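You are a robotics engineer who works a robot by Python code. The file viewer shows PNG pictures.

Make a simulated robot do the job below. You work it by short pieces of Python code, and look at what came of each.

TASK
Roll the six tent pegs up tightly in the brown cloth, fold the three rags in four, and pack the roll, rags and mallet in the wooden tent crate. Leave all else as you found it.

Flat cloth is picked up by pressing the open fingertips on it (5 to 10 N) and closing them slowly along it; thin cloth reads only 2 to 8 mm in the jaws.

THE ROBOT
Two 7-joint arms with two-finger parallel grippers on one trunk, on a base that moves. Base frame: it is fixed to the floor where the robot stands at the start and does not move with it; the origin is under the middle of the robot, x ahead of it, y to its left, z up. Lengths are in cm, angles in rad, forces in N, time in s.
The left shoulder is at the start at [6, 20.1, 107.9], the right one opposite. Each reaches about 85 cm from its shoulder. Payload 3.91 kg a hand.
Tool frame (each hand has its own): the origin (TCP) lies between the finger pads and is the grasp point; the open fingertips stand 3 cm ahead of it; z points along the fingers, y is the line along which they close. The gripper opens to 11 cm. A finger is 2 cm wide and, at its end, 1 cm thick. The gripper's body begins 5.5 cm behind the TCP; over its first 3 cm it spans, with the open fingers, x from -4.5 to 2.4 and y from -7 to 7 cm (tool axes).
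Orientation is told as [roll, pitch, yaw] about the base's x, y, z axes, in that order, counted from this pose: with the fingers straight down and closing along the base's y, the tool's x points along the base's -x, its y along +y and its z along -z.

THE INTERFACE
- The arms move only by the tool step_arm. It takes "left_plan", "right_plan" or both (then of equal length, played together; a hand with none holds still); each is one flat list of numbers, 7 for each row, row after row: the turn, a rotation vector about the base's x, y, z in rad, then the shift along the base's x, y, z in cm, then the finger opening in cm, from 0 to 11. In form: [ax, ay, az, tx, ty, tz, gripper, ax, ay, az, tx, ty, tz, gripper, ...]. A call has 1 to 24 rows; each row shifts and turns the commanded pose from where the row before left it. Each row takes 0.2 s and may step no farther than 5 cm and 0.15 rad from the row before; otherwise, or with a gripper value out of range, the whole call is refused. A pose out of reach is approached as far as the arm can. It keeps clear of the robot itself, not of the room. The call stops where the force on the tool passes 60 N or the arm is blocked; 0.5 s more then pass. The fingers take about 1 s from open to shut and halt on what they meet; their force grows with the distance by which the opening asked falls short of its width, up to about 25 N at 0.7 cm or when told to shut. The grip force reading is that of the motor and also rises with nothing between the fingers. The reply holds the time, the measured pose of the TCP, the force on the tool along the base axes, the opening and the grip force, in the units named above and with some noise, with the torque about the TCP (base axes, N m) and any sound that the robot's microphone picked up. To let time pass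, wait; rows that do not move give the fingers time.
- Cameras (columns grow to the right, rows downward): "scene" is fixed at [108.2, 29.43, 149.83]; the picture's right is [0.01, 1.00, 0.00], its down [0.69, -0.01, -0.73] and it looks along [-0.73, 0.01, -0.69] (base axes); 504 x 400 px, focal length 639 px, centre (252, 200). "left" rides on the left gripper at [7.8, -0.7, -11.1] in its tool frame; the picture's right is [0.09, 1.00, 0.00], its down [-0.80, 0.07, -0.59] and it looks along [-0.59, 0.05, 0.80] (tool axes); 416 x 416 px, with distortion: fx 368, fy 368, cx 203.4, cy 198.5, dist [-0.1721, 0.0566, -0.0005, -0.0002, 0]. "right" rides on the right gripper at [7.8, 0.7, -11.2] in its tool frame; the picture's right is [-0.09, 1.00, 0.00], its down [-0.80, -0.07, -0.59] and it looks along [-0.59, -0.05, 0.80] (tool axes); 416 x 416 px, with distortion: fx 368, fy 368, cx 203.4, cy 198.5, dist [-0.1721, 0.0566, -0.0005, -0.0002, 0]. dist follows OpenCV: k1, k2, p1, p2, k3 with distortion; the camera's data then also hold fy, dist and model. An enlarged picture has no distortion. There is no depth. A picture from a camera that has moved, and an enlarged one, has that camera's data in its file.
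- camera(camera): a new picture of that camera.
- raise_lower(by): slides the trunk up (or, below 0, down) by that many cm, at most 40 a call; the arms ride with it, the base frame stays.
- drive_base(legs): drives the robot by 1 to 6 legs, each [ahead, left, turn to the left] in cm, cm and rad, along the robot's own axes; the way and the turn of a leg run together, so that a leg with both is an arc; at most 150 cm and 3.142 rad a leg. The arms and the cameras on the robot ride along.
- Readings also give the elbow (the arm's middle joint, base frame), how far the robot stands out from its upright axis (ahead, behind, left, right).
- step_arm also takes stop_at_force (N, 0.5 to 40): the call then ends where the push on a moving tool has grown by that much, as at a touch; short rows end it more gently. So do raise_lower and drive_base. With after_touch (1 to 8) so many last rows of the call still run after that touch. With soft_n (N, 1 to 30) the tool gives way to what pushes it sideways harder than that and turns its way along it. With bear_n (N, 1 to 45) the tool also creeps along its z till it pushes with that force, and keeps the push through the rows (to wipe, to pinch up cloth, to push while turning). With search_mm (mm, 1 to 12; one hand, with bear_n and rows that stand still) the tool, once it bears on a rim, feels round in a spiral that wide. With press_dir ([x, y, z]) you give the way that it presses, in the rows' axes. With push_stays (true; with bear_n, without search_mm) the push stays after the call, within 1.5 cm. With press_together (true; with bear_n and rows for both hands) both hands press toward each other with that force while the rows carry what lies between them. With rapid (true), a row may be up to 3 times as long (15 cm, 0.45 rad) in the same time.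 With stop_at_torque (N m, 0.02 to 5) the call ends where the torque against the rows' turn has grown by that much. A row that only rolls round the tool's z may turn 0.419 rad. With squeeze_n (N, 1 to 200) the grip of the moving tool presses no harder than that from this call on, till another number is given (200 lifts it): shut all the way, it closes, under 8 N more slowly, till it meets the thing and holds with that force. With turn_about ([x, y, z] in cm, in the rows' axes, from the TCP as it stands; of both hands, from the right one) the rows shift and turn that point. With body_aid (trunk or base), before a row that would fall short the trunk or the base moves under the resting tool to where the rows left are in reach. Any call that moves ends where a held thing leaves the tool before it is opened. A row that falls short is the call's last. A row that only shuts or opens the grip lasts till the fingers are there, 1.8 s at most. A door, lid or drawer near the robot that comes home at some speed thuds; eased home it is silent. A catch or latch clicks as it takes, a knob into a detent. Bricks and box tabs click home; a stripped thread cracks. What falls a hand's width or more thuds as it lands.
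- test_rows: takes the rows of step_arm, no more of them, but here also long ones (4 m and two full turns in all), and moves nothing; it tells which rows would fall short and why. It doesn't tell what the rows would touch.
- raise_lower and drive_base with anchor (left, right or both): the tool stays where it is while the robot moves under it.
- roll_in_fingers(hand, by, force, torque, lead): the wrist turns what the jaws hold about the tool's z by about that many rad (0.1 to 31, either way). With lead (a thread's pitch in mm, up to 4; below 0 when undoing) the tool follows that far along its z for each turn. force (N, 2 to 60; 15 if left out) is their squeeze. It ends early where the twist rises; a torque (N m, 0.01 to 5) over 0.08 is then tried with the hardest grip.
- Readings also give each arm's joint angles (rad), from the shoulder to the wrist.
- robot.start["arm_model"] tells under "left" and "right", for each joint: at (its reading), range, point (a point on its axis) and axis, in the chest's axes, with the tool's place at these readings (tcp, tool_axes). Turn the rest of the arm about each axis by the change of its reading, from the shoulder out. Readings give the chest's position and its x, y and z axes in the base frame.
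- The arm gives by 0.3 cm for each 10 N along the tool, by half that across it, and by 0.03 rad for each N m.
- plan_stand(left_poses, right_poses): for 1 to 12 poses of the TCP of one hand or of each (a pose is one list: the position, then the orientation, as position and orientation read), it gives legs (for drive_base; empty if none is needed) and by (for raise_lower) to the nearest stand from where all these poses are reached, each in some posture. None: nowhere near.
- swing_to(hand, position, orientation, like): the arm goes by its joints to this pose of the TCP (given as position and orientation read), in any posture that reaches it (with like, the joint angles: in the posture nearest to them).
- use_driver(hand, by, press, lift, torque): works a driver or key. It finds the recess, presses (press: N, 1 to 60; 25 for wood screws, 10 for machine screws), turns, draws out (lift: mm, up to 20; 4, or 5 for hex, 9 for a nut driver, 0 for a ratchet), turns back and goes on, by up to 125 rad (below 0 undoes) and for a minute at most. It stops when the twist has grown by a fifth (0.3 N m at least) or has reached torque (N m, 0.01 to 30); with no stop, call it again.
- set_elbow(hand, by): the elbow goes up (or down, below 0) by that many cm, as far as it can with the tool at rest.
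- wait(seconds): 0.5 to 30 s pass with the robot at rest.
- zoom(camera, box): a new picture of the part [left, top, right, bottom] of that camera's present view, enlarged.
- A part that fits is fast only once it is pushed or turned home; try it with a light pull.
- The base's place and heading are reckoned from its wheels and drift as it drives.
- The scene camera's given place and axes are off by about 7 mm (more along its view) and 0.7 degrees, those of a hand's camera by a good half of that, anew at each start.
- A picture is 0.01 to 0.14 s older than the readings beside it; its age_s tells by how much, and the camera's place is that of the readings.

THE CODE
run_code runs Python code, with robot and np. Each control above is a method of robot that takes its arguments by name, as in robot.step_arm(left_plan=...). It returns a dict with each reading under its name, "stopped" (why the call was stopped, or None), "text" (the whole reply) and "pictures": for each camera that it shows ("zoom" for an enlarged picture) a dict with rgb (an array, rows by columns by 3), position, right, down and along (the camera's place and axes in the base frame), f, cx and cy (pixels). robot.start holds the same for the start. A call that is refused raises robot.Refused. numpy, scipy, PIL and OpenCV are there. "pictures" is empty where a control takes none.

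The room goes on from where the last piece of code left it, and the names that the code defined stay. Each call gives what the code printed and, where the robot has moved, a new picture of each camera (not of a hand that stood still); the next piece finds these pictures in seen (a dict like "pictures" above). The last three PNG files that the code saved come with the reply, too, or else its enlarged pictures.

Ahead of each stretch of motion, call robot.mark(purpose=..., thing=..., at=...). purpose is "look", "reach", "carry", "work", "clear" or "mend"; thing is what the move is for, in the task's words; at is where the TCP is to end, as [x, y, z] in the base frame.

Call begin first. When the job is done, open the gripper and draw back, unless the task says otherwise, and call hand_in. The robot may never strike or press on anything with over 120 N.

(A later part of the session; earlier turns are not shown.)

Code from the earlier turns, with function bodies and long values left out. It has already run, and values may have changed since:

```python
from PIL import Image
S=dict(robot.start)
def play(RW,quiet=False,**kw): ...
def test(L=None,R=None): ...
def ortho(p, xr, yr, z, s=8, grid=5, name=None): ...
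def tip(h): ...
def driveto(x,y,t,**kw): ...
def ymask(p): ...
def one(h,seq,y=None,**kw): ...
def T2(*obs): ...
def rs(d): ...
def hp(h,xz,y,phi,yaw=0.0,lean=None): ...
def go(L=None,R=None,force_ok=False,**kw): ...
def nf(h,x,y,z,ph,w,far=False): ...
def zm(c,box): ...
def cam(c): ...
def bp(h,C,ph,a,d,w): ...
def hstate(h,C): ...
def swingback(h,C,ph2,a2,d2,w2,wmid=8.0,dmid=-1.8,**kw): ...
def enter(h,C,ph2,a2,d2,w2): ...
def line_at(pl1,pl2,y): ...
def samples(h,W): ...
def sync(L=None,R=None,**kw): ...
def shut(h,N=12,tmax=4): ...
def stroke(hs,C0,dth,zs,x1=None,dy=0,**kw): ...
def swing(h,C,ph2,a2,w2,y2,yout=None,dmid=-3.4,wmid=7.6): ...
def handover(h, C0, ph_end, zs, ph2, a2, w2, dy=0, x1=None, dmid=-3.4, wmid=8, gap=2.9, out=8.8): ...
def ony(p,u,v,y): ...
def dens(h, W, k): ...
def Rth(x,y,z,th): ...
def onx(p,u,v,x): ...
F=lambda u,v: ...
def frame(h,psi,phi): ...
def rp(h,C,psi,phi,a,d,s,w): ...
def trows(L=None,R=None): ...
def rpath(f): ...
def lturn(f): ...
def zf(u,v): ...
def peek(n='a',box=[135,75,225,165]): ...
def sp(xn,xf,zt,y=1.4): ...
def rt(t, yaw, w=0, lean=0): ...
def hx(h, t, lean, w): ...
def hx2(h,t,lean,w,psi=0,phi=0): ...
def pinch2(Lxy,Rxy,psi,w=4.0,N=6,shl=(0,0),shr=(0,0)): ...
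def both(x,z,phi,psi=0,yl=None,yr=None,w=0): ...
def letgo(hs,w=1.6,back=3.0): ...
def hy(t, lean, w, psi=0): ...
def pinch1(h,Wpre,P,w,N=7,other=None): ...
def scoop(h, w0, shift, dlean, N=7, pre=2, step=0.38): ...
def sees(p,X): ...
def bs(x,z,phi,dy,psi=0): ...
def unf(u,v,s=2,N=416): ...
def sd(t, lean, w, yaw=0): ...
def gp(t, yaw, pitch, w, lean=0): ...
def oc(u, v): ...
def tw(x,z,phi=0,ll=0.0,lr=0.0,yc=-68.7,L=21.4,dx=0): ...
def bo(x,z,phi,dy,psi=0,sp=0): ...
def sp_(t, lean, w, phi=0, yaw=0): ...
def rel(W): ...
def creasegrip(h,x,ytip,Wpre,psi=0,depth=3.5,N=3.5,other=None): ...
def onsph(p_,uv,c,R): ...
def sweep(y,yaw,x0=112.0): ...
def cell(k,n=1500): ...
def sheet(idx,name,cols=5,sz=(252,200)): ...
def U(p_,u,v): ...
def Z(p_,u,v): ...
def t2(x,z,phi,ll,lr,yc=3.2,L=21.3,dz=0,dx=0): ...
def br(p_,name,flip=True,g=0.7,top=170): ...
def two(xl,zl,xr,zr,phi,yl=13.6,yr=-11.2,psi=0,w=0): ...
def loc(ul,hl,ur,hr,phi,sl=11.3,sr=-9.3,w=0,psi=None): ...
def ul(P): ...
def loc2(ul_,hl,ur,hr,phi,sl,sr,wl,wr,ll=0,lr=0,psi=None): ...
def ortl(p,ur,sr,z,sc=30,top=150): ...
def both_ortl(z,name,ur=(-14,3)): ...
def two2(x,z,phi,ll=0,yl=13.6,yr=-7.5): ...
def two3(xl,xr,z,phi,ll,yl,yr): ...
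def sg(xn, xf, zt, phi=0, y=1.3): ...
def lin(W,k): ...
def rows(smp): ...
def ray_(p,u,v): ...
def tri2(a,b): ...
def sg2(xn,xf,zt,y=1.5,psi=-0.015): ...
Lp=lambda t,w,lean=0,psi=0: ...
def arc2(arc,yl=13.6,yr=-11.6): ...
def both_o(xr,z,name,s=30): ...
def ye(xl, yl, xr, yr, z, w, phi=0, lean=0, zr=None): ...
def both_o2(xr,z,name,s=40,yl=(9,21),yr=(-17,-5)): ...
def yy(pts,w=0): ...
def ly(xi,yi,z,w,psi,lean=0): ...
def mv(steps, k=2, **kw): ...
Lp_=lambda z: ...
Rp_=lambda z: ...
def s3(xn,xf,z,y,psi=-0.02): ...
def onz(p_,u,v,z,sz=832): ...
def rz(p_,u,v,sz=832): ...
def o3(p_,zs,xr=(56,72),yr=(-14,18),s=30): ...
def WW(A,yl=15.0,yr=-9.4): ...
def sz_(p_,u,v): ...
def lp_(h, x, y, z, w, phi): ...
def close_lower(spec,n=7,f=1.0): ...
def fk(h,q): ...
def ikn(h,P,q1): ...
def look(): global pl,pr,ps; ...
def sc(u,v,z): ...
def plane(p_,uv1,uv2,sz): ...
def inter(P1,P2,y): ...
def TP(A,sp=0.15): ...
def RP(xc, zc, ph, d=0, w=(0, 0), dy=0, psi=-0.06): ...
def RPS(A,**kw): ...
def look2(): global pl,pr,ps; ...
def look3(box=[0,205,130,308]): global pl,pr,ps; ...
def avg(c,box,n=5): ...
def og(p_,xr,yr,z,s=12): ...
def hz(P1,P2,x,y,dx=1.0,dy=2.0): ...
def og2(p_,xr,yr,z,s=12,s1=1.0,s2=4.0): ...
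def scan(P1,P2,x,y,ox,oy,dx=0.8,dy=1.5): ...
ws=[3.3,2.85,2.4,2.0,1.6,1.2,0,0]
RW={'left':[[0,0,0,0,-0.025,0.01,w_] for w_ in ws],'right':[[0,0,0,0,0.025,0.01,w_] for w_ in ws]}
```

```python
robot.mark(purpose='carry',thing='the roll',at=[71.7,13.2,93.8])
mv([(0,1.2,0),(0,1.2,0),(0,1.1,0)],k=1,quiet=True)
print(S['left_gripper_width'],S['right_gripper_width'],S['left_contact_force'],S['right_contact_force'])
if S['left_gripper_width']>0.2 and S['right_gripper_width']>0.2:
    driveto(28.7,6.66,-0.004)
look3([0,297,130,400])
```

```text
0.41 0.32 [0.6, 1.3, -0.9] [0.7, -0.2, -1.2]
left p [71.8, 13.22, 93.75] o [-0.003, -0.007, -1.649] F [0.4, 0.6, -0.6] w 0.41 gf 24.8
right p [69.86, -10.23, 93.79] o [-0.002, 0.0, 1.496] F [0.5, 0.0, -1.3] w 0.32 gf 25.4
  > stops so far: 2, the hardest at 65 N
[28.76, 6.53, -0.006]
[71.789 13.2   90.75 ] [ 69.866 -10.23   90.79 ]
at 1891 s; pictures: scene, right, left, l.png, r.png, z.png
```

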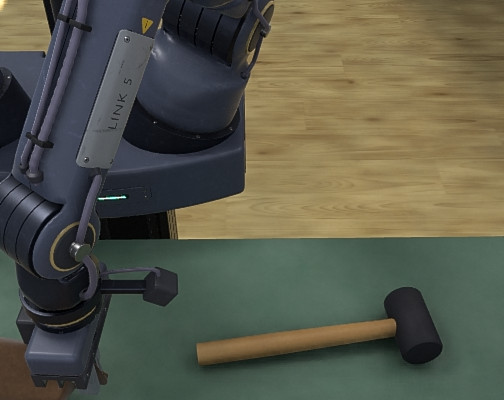

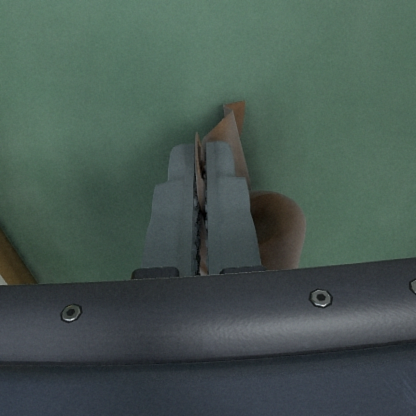

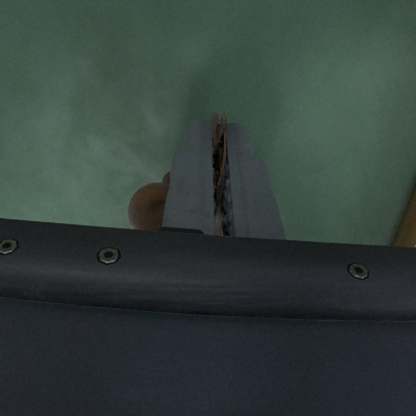

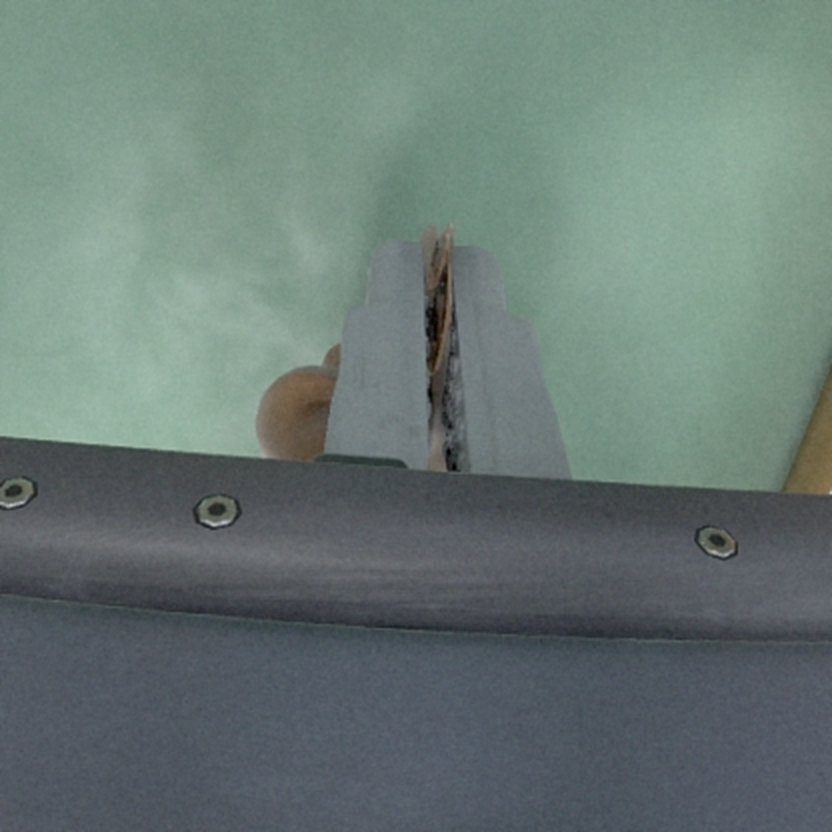

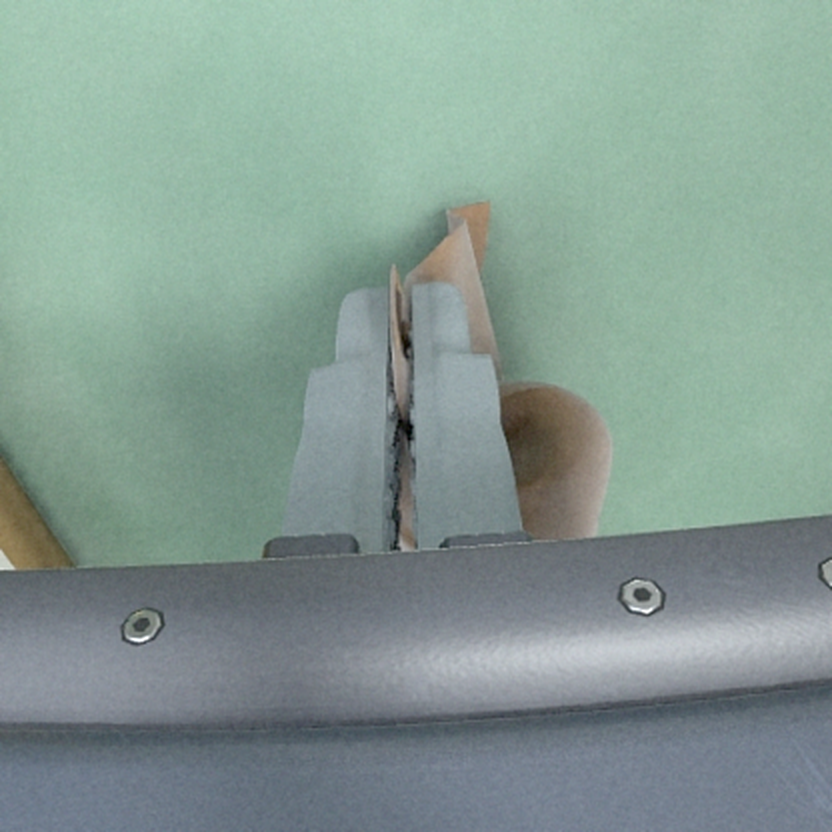

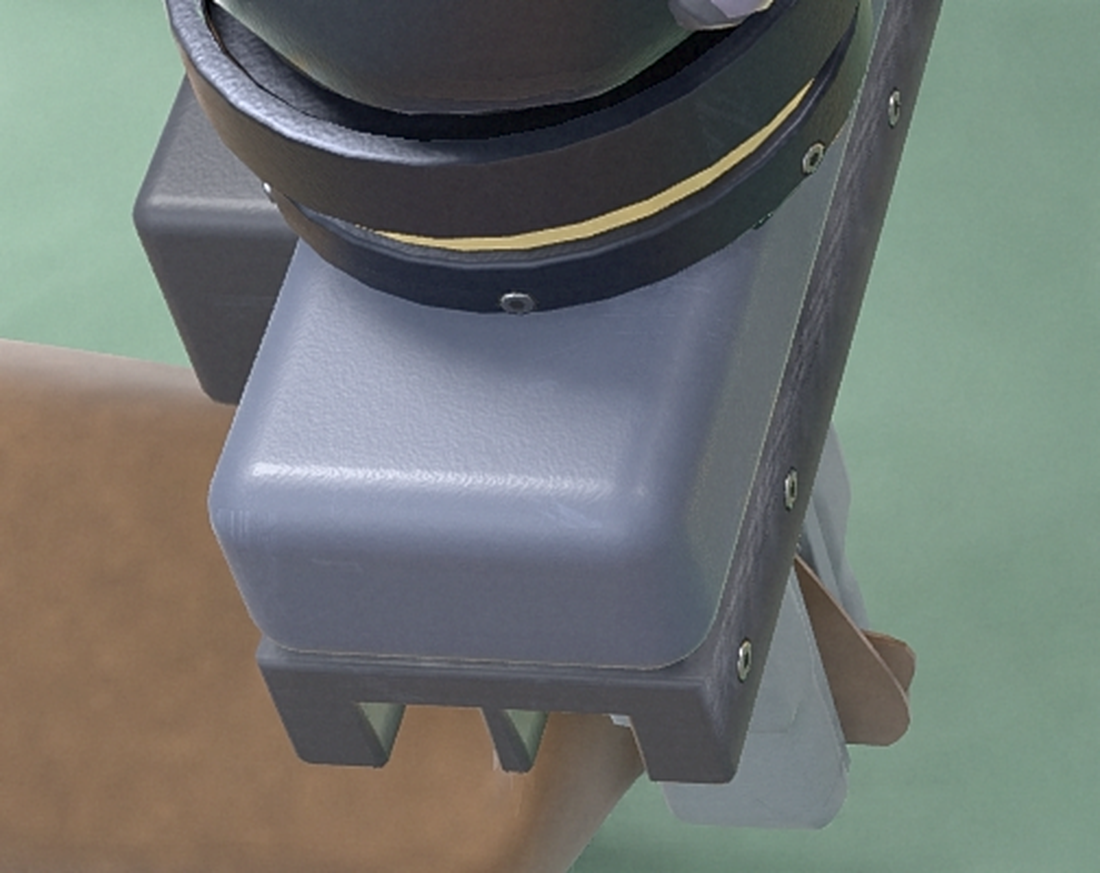

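```python
robot.mark(purpose='carry',thing='the roll',at=[91.0,13.4,98.0])
def CP(x,z,psi,y=1.5,ph=0,w=0,D=23.5):
    u=np.array([-np.sin(psi),np.cos(psi)])*D/2
    return hx2('left',(x+u[0],y+u[1],z),0,w,psi,ph),hx2('right',(x-u[0],y-u[1],z),0,w,psi,ph)
def CPS(A,**kw):
    P=[CP(*a_,**kw) for a_ in A];return [p_[0] for p_ in P],[p_[1] for p_ in P]
print(CP(70.83,90.77,-0.08))
WL,WR=CPS([(75,94.0,-0.05),(79.5,95.1,-0.01),(86,95.1,0.02),(91.1,95.0,0.02)])
t=test(WL,WR)
if 'every row is in reach' in t['text']:
    go(WL,WR,v=1.1,w=0.05,stop_at_force=None) if False else go(WL,WR,v=1.1,w=0.05)
pl=cam('left'); pr=cam('right')
br(pl,'l',flip=False); br(pr,'r',flip=False)
print(tip('left'),tip('right'))
```

```text
((array([71.769, 13.212, 93.77 ]), array([ 0.   ,  0.   , -1.651]), 0), (array([ 69.891, -10.212,  93.77 ]), array([0.   , 0.   , 1.491]), 0))
every row is in reach
left p [90.88, 13.21, 98.06] o [0.002, 0.003, -1.553] F [0.1, 1.0, -0.6] w 0.41 gf 25.4
right p [91.41, -10.25, 98.06] o [0.0, 0.0, 1.59] F [0.4, -0.4, -1.3] w 0.32 gf 25.4
  > left joints allow a turn about the tool's z of: [2.094, -4.712]
  > right joints allow a turn about the tool's z of: [1.745, -4.363]
  > stops so far: 2, the hardest at 65 N
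[90.886 13.219 95.06 ] [ 91.41 -10.25  95.06]
at 1896 s; pictures: scene, right, left, l.png, r.png
```

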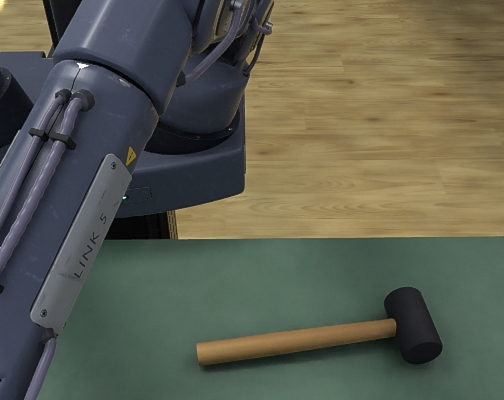

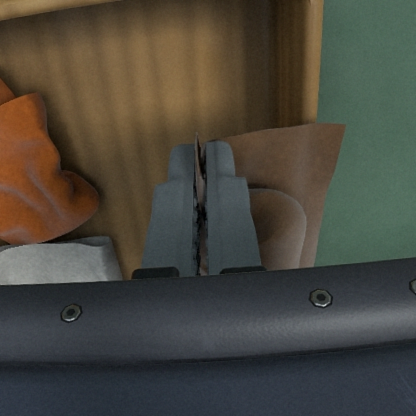

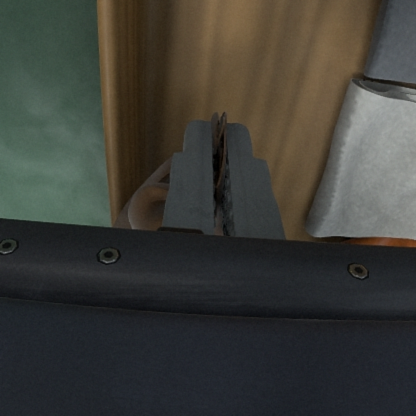

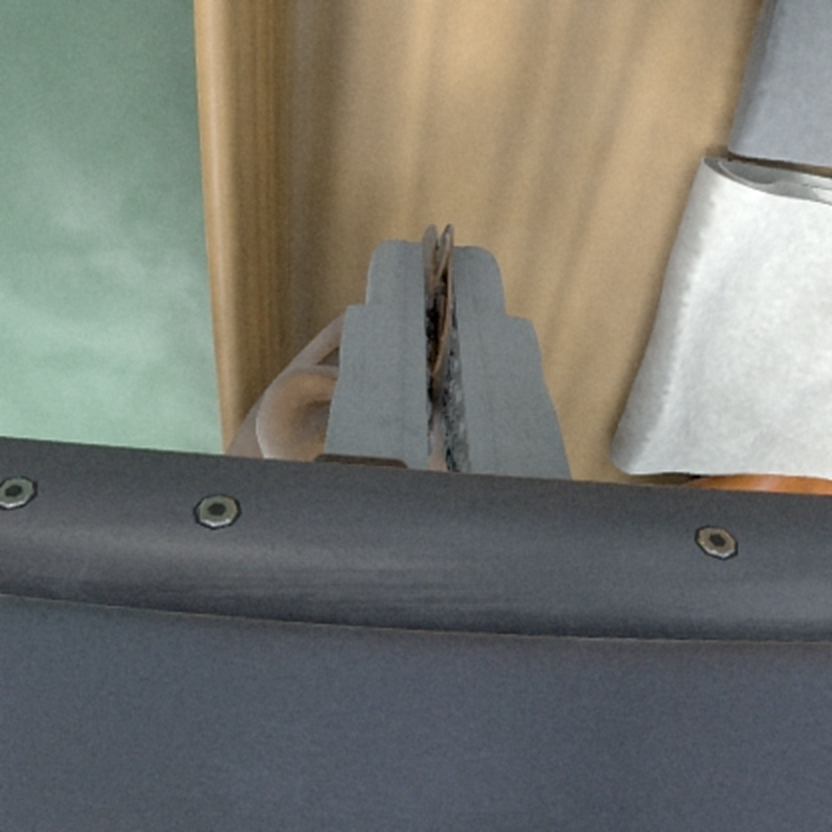

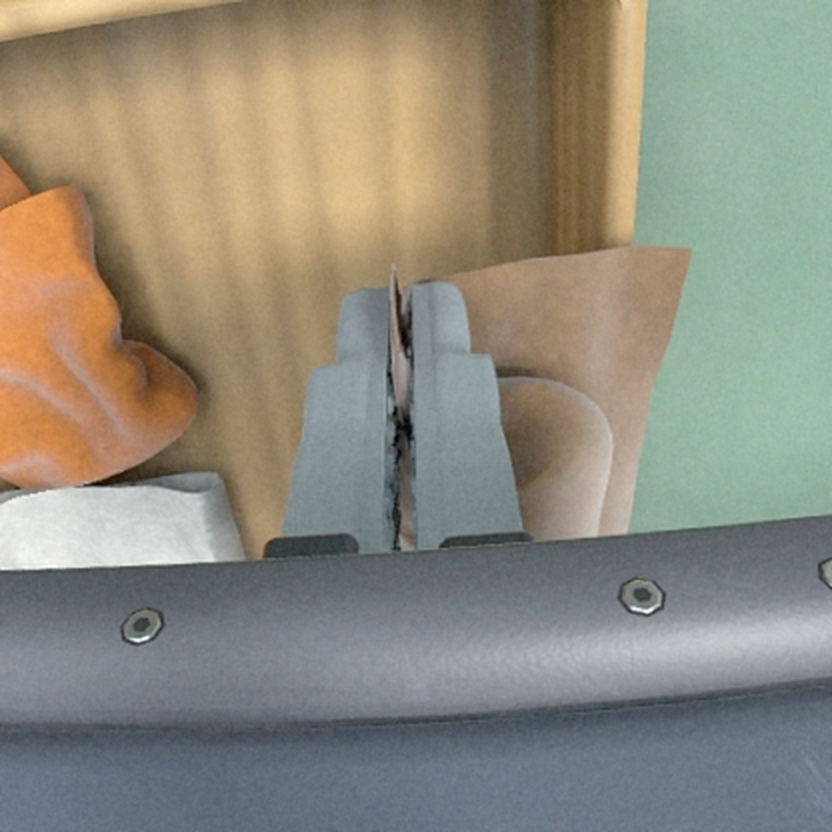

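```python
print('rim in R',onz(pr,612,30,93.2),onz(pr,603,240,93.2),'out',onz(pr,646,30,93.2),onz(pr,633,240,93.2))
print('rim in L',onz(pl,214,30,93.2),onz(pl,236,380,93.2),'out',onz(pl,195,30,93.2),onz(pl,219,380,93.2))
print('floor R',onz(pr,545,100,85.85),onz(pr,530,100,85.85),'L',onz(pl,290,100,85.85),onz(pl,280,100,85.85))
print('roll near R',[onz(pr,612,450,z_).tolist() for z_ in (96,97)],[onz(pr,598,535,z_).tolist() for z_ in (96,97)])
print('roll near L',[onz(pl,257,420,z_).tolist() for z_ in (96,97)])
print('tail',onz(pr,691,250,93),onz(pr,630,530,93.4),onz(pl,226,452,93.4),onz(pl,343,315,93))
print('rags',onz(pr,198,395,86.3),onz(pr,218,474,86.5),onz(pl,612,460,86.3),onz(pl,704,158,86.3),onz(pl,728,150,86.3))
```

```text
rim in R [ 86.79 -15.72  93.2 ] [ 86.69 -11.02  93.2 ] out [ 86.08 -15.7   93.2 ] [ 85.97 -10.98  93.2 ]
rim in L [85.76 17.79 93.2 ] [86.08  8.81 93.2 ] out [85.35 17.76 93.2 ] [85.6   8.76 93.2 ]
floor R [ 86.89 -12.41  85.85] [ 87.36 -12.44  85.85] L [86.41 14.51 85.85] [86.09 14.49 85.85]
roll near R [[86.76, -6.97, 96.0], [87.08, -7.86, 97.0]] [[86.83, -4.04, 96.0], [87.14, -5.16, 97.0]]
roll near L [[87.15, 9.75, 96.0], [87.33, 10.56, 97.0]]
tail [ 84.44 -10.55  93.  ] [85.03 -1.27 93.4 ] [85.73  6.33 93.4 ] [88.88 11.03 93.  ]
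rags [100.01  -2.38  86.3 ] [100.09   1.58  86.5 ] [100.25   1.34  86.3 ] [99.9 14.4 86.3] [100.62  14.78  86.3 ]
at 1896 s; pictures: none, as the robot has not moved
```

```python
robot.mark(purpose='carry',thing='the roll',at=[90.4,13.2,89.2])
WL,WR=CPS([(91.1,93.5,0.05),(91.05,89.8,0.055)])
t=test(WL,WR)
if 'every row is in reach' in t['text']:
    go(WL,WR,v=0.6,w=0.05,stop_at_force=4)
def look4():
    global pl,pr
    pl=cam('left'); pr=cam('right')
    br(pl,'l',flip=False,top=150); br(pr,'r',flip=False,top=150)
    print(tip('left'),tip('right'))
look4()
```

```text
every row is in reach
left p [90.44, 13.21, 92.76] o [-0.002, -0.004, -1.512] F [0.4, 1.0, -0.6] w 0.41 gf 25.1
right p [91.68, -10.24, 92.77] o [0.005, 0.002, 1.625] F [0.4, -0.2, -1.1] w 0.32 gf 24.8
  > left joints allow a turn about the tool's z of: [2.094, -4.712]
  > right joints allow a turn about the tool's z of: [1.92, -4.363]
  > stops so far: 2, the hardest at 65 N
[90.435 13.198 89.76 ] [ 91.665 -10.247  89.77 ]
at 1899 s; pictures: scene, right, left, l.png, r.png
```

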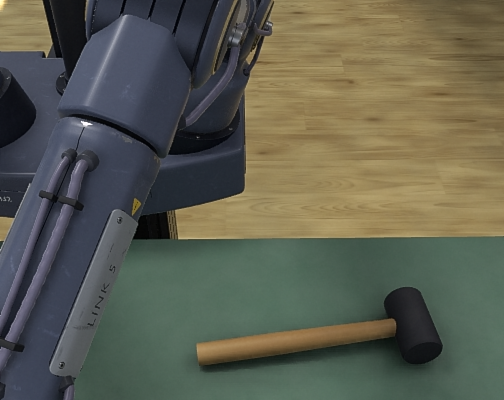

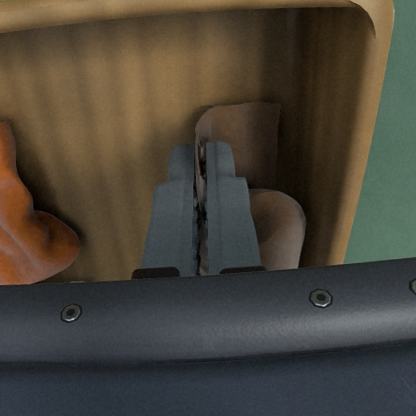

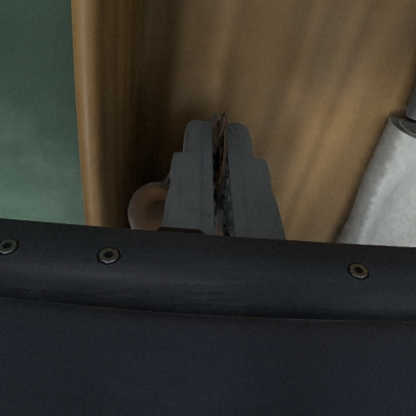

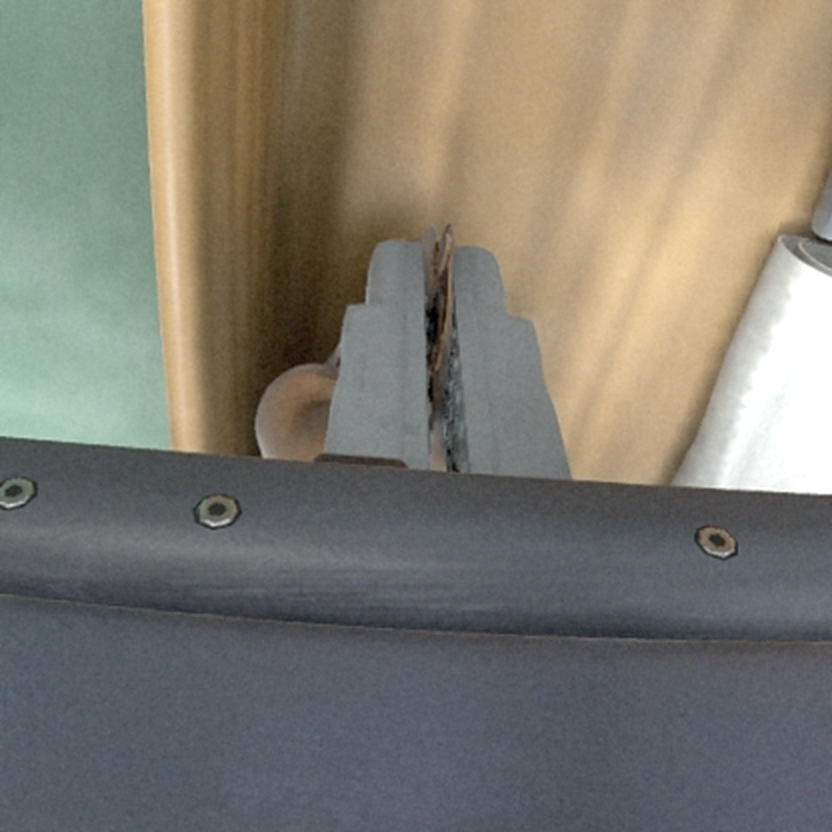

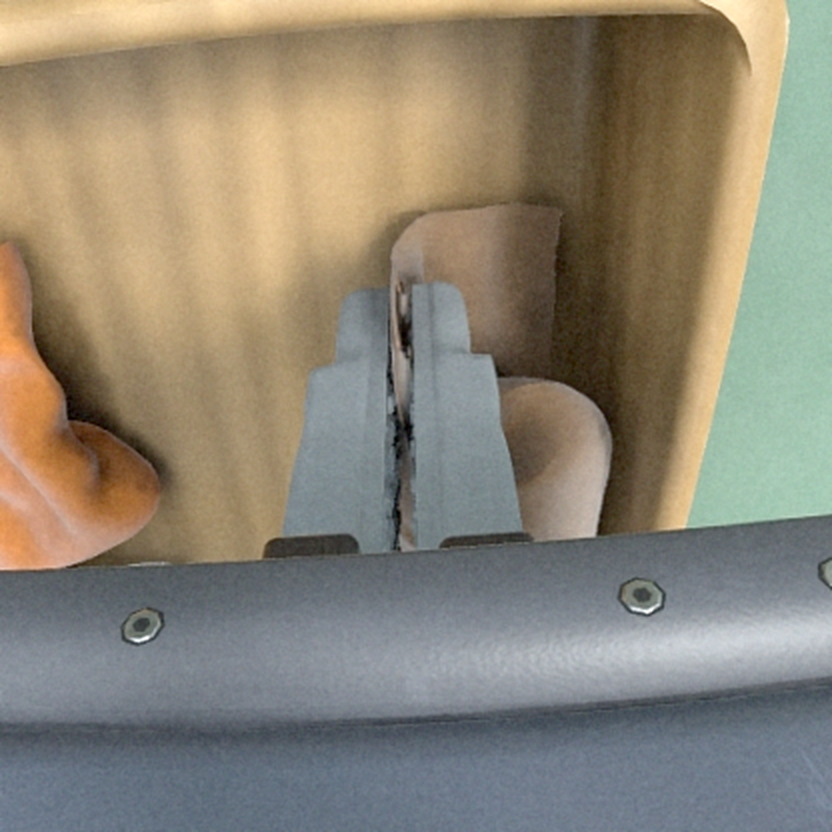

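```python
robot.mark(purpose='carry',thing='the roll',at=[92.0,13.2,89.3])
WL,WR=CPS([(91.9,88.2,0.055),(92.6,86.9,0.055),(92.7,86.3,0.055)])
t=test(WL,WR)
if 'every row is in reach' in t['text']:
    go(WL,WR,v=0.45,w=0.05,stop_at_force=4)
look4()
```

```text
every row is in reach
left p [92.06, 13.24, 89.35] o [-0.002, 0.005, -1.52] F [0.5, 1.0, 1.2] w 0.41 gf 25.3
right p [93.29, -10.19, 89.3] o [-0.004, 0.002, 1.625] F [0.4, 0.0, -0.3] w 0.32 gf 24.6
  > left joints allow a turn about the tool's z of: [2.094, -4.538]
  > right joints allow a turn about the tool's z of: [1.745, -4.363]
  > stops so far: 2, the hardest at 65 N
[92.053 13.255 86.35 ] [ 93.302 -10.195  86.3  ]
at 1901 s; pictures: scene, right, left, l.png, r.png
```

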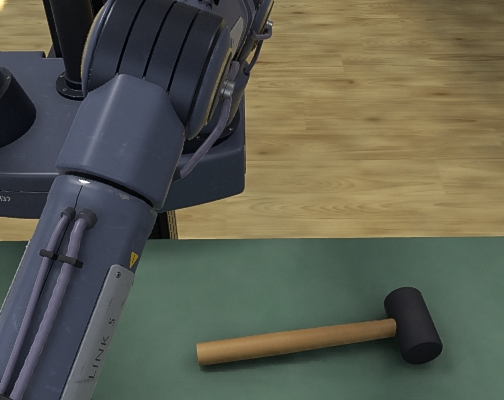

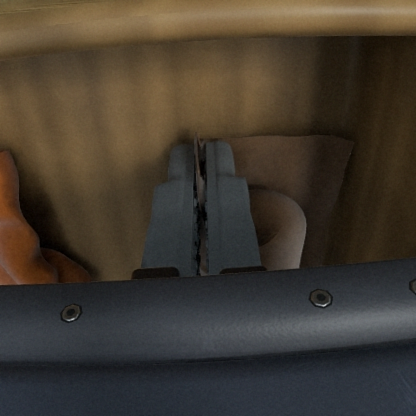

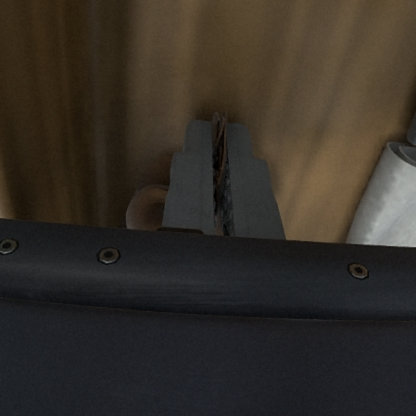

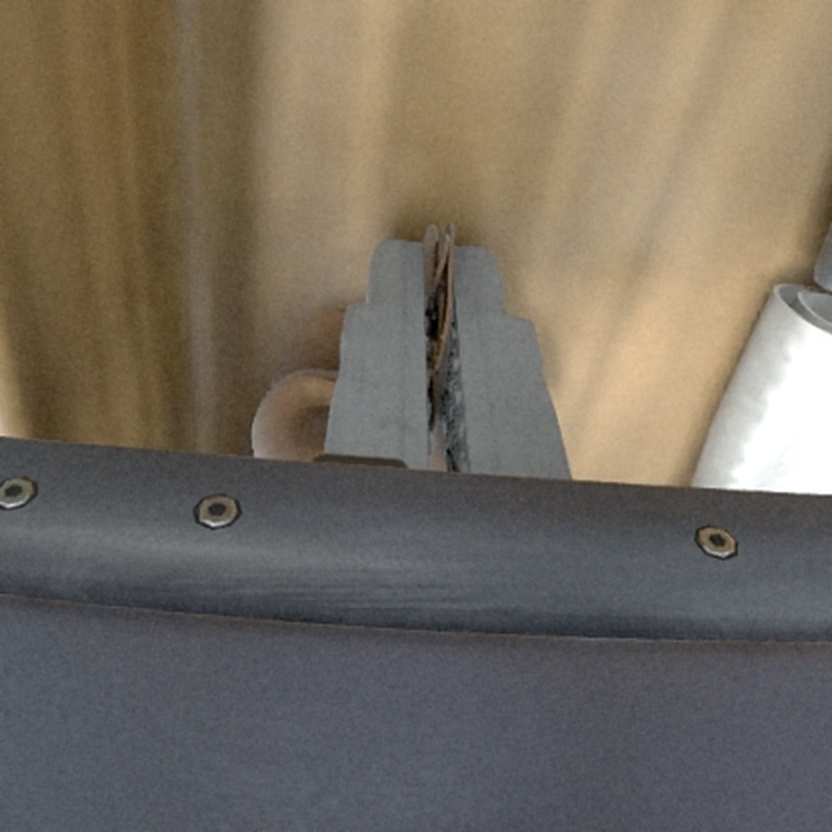

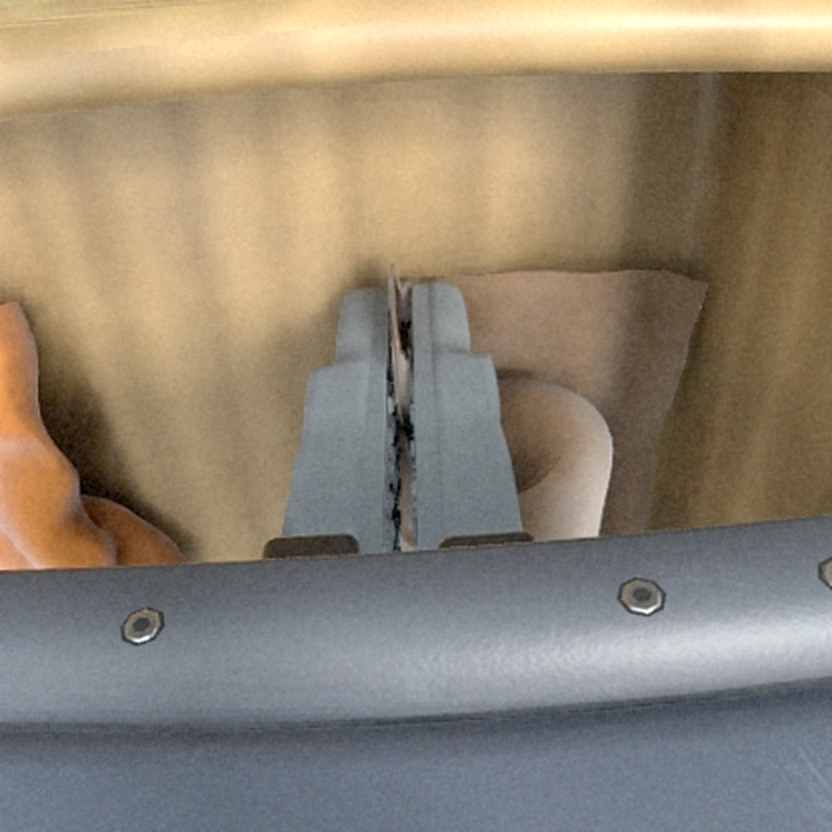

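```python
robot.mark(purpose='carry',thing='the roll',at=[90.2,13.2,89.4])
P=[CP(91.9,86.42,0.055,ph=-0.05),CP(91.05,86.42,0.055,ph=-0.1)]
WL,WR=[p_[0] for p_ in P],[p_[1] for p_ in P]
t=test(WL,WR)
if 'every row is in reach' in t['text']:
    go(WL,WR,v=0.3,w=0.05,stop_at_force=3.5)
look4()
```

```text
every row is in reach
left p [90.08, 13.26, 89.4] o [0.096, -0.007, -1.515] F [0.9, 0.7, 0.3] w 0.41 gf 25.0
right p [91.4, -10.25, 89.39] o [-0.103, -0.003, 1.628] F [0.9, -0.1, -0.6] w 0.32 gf 25.2
  > left joints allow a turn about the tool's z of: [2.269, -3.491]
  > right joints allow a turn about the tool's z of: [1.92, -4.363]
  > stops so far: 2, the hardest at 65 N
[90.368 13.255 86.414] [ 91.707 -10.223  86.406]
at 1903 s; pictures: scene, right, left, l.png, r.png
```

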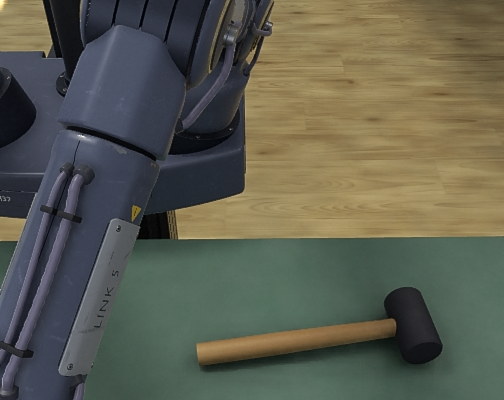

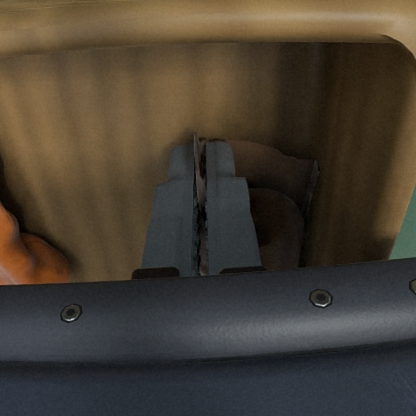

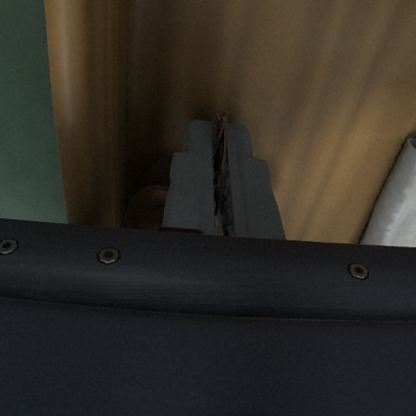

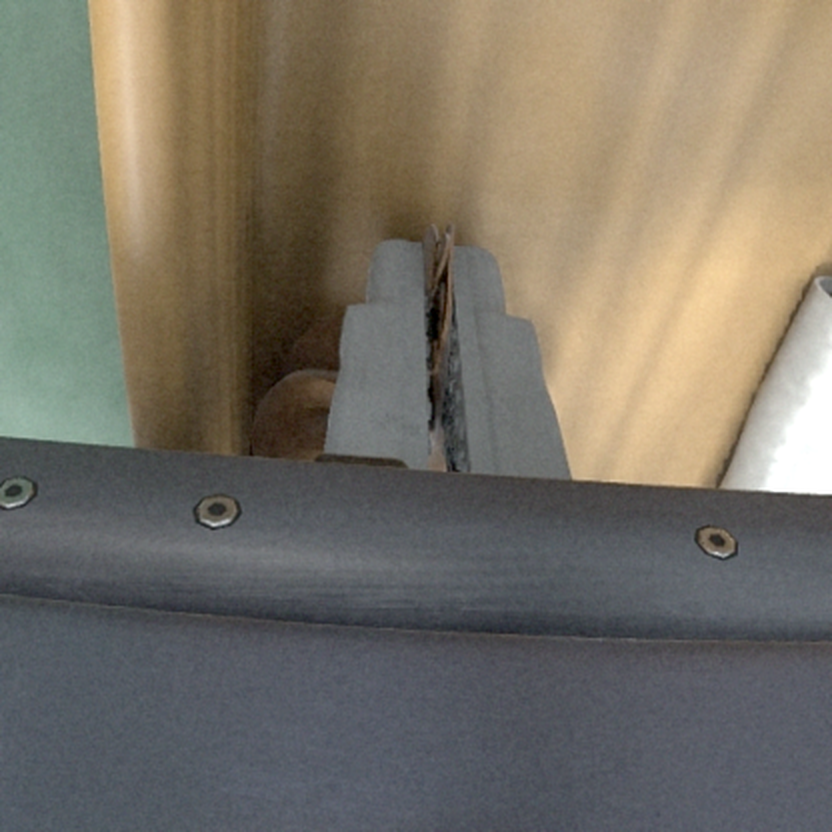

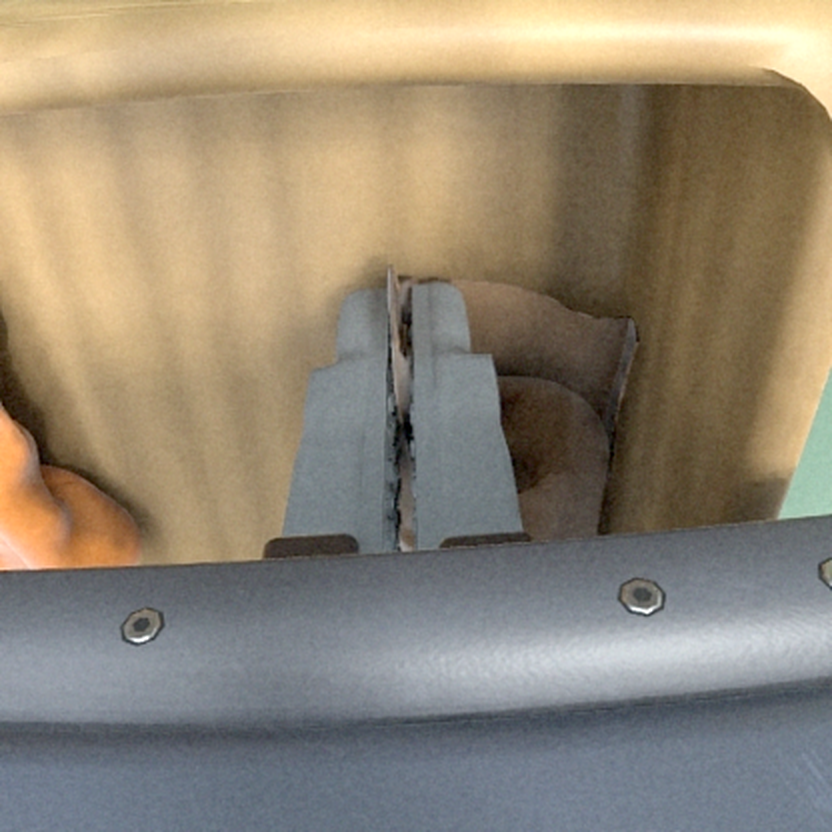

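```python
P=[CP(90.4,86.35,0.05,ph=-0.08)]
go([P[0][0]],[P[0][1]],v=0.25,w=0.05,stop_at_force=2.5)
robot.mark(purpose='clear',thing='the roll',at=[90.5,13.3,101])
RW={h:[[0,0,0,0.1,0,0.05,1.2],[0,0,0,0.15,0,0.05,1.8],[0,0,0,0.15,0,0.1,2.4],[0,0,0,0,0,0,2.4]]+[[0,0.08/6,0,0.05,0,0.6,2.4]]*6 for h in ['left','right']}
play(RW,squeeze_n=200,quiet=True)
WL=[hx2('left',(90.2,13.5,94),0,3,0.02,0),hx2('left',(89.5,15,99),0,7,0,0)]
WR=[hx2('right',(91.4,-10.2,94),0,3,0.02,0),hx2('right',(90,-10,99),0,7,0,0)]
go(WL,WR,v=1.6)
look4()
a_=ortho(pl,(84,104),(0,22),87.0,s=26,grid=1);b_=ortho(pr,(84,104),(-16,4),87.0,s=26,grid=1)
Image.fromarray((255*np.clip(np.hstack([np.array(a_),np.array(b_)])/150,0,1)**0.8).astype('u1')).save('o.png')
```

```text
left p [89.57, 13.21, 89.41] o [0.087, 0.002, -1.515] F [1.7, 0.7, 0.3] w 0.41 gf 24.9
right p [90.79, -10.29, 89.37] o [-0.084, -0.005, 1.618] F [1.1, -0.3, -0.4] w 0.32 gf 24.8
  > left joints allow a turn about the tool's z of: [2.269, -3.491]
  > right joints allow a turn about the tool's z of: [1.92, -4.363]
  > stops so far: 2, the hardest at 65 N
left p [89.52, 15.04, 102.0] o [-0.002, 0.0, -1.566] F [0.4, 0.7, 0.4] w 6.96 gf 0.0
right p [90.05, -9.93, 101.98] o [0.002, -0.003, 1.576] F [0.2, -0.4, -0.5] w 7.02 gf 0.1
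  > left joints allow a turn about the tool's z of: [2.094, -4.538]
  > right joints allow a turn about the tool's z of: [1.92, -4.363]
  > stops so far: 2, the hardest at 65 N
[89.514 15.04  99.   ] [90.044 -9.921 98.98 ]
at 1911 s; pictures: scene, right, left, l.png, r.png, o.png
```

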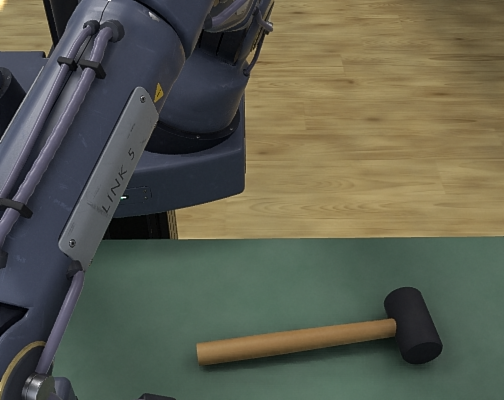

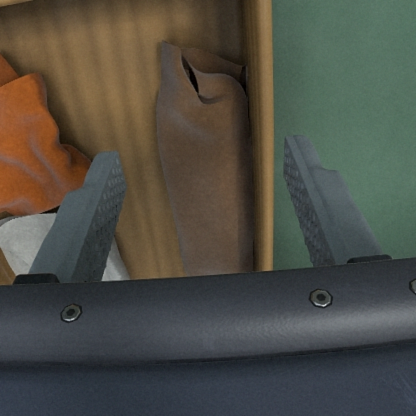

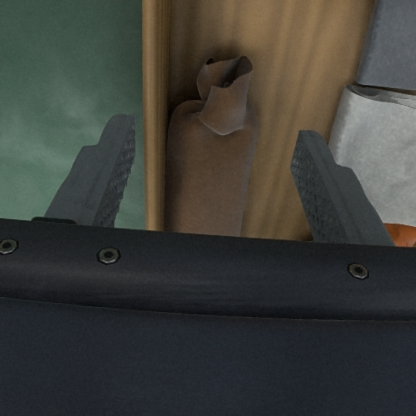

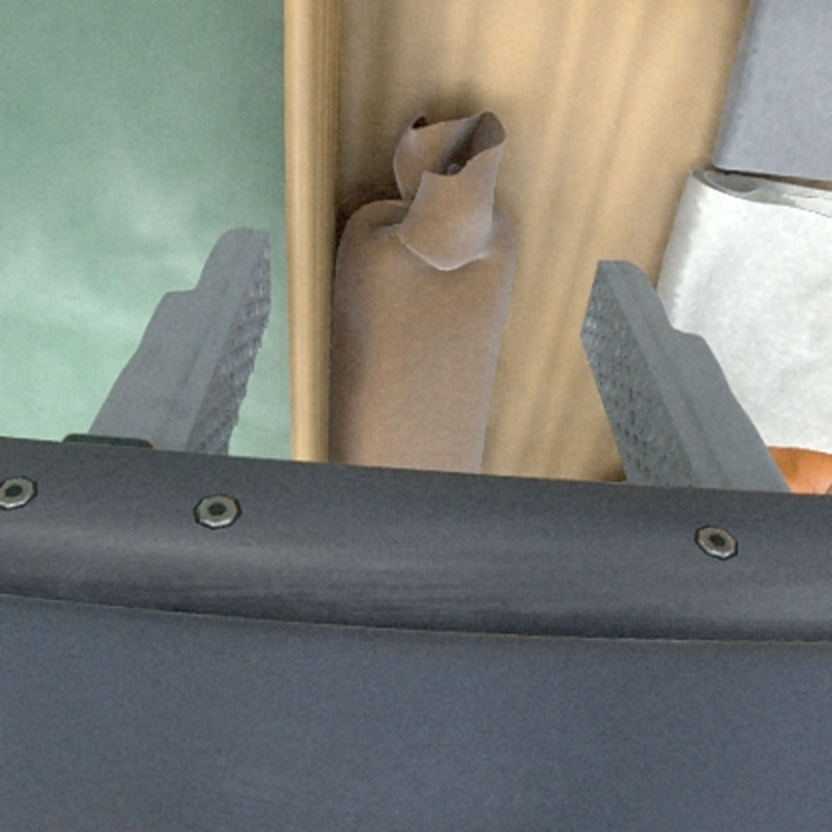

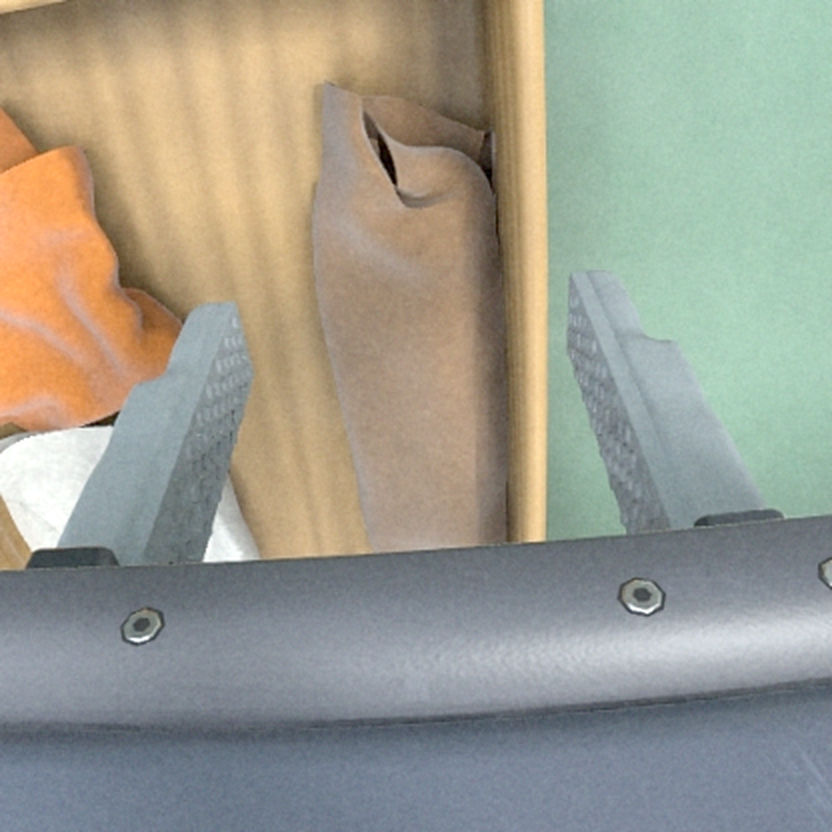

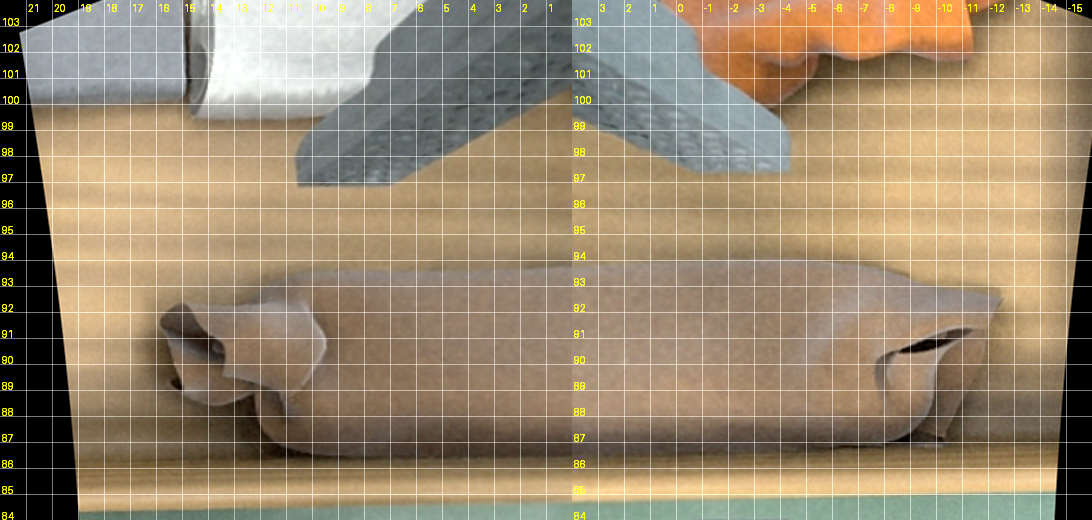

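```python
a=zm('left',[150,35,290,175]);br(a,'l2',flip=False,top=110);b=zm('right',[135,25,275,165]);br(b,'r2',flip=False,top=120)
c=zm('scene',[185,250,455,400]);print(c['rgb'].shape);Image.fromarray((255*np.clip(c['rgb']/170,0,1)**0.8).astype('u1')).resize((1100,int(1100*c['rgb'].shape[0]/c['rgb'].shape[1])),Image.LANCZOS).save('z2.png')
s=cam('scene')
for nm,uv,z_ in [('tail',(198,354),86.3),('mid',(300,341),86.85),('neck',(393,329),87.4),('head far face',(421,352),87.55),('head near',(403,299),87.55)]:
    print(nm,onz(s,*uv,z_,504))
```

```text
(400, 504, 3)
tail [65.46 24.19 86.3 ]
mid [64.26 36.26 86.85]
neck [63.14 47.46 87.4 ]
head far face [66.52 50.08 87.55]
head near [58.77 49.49 87.55]
at 1911 s; pictures: l2.png, r2.png, z2.png
```

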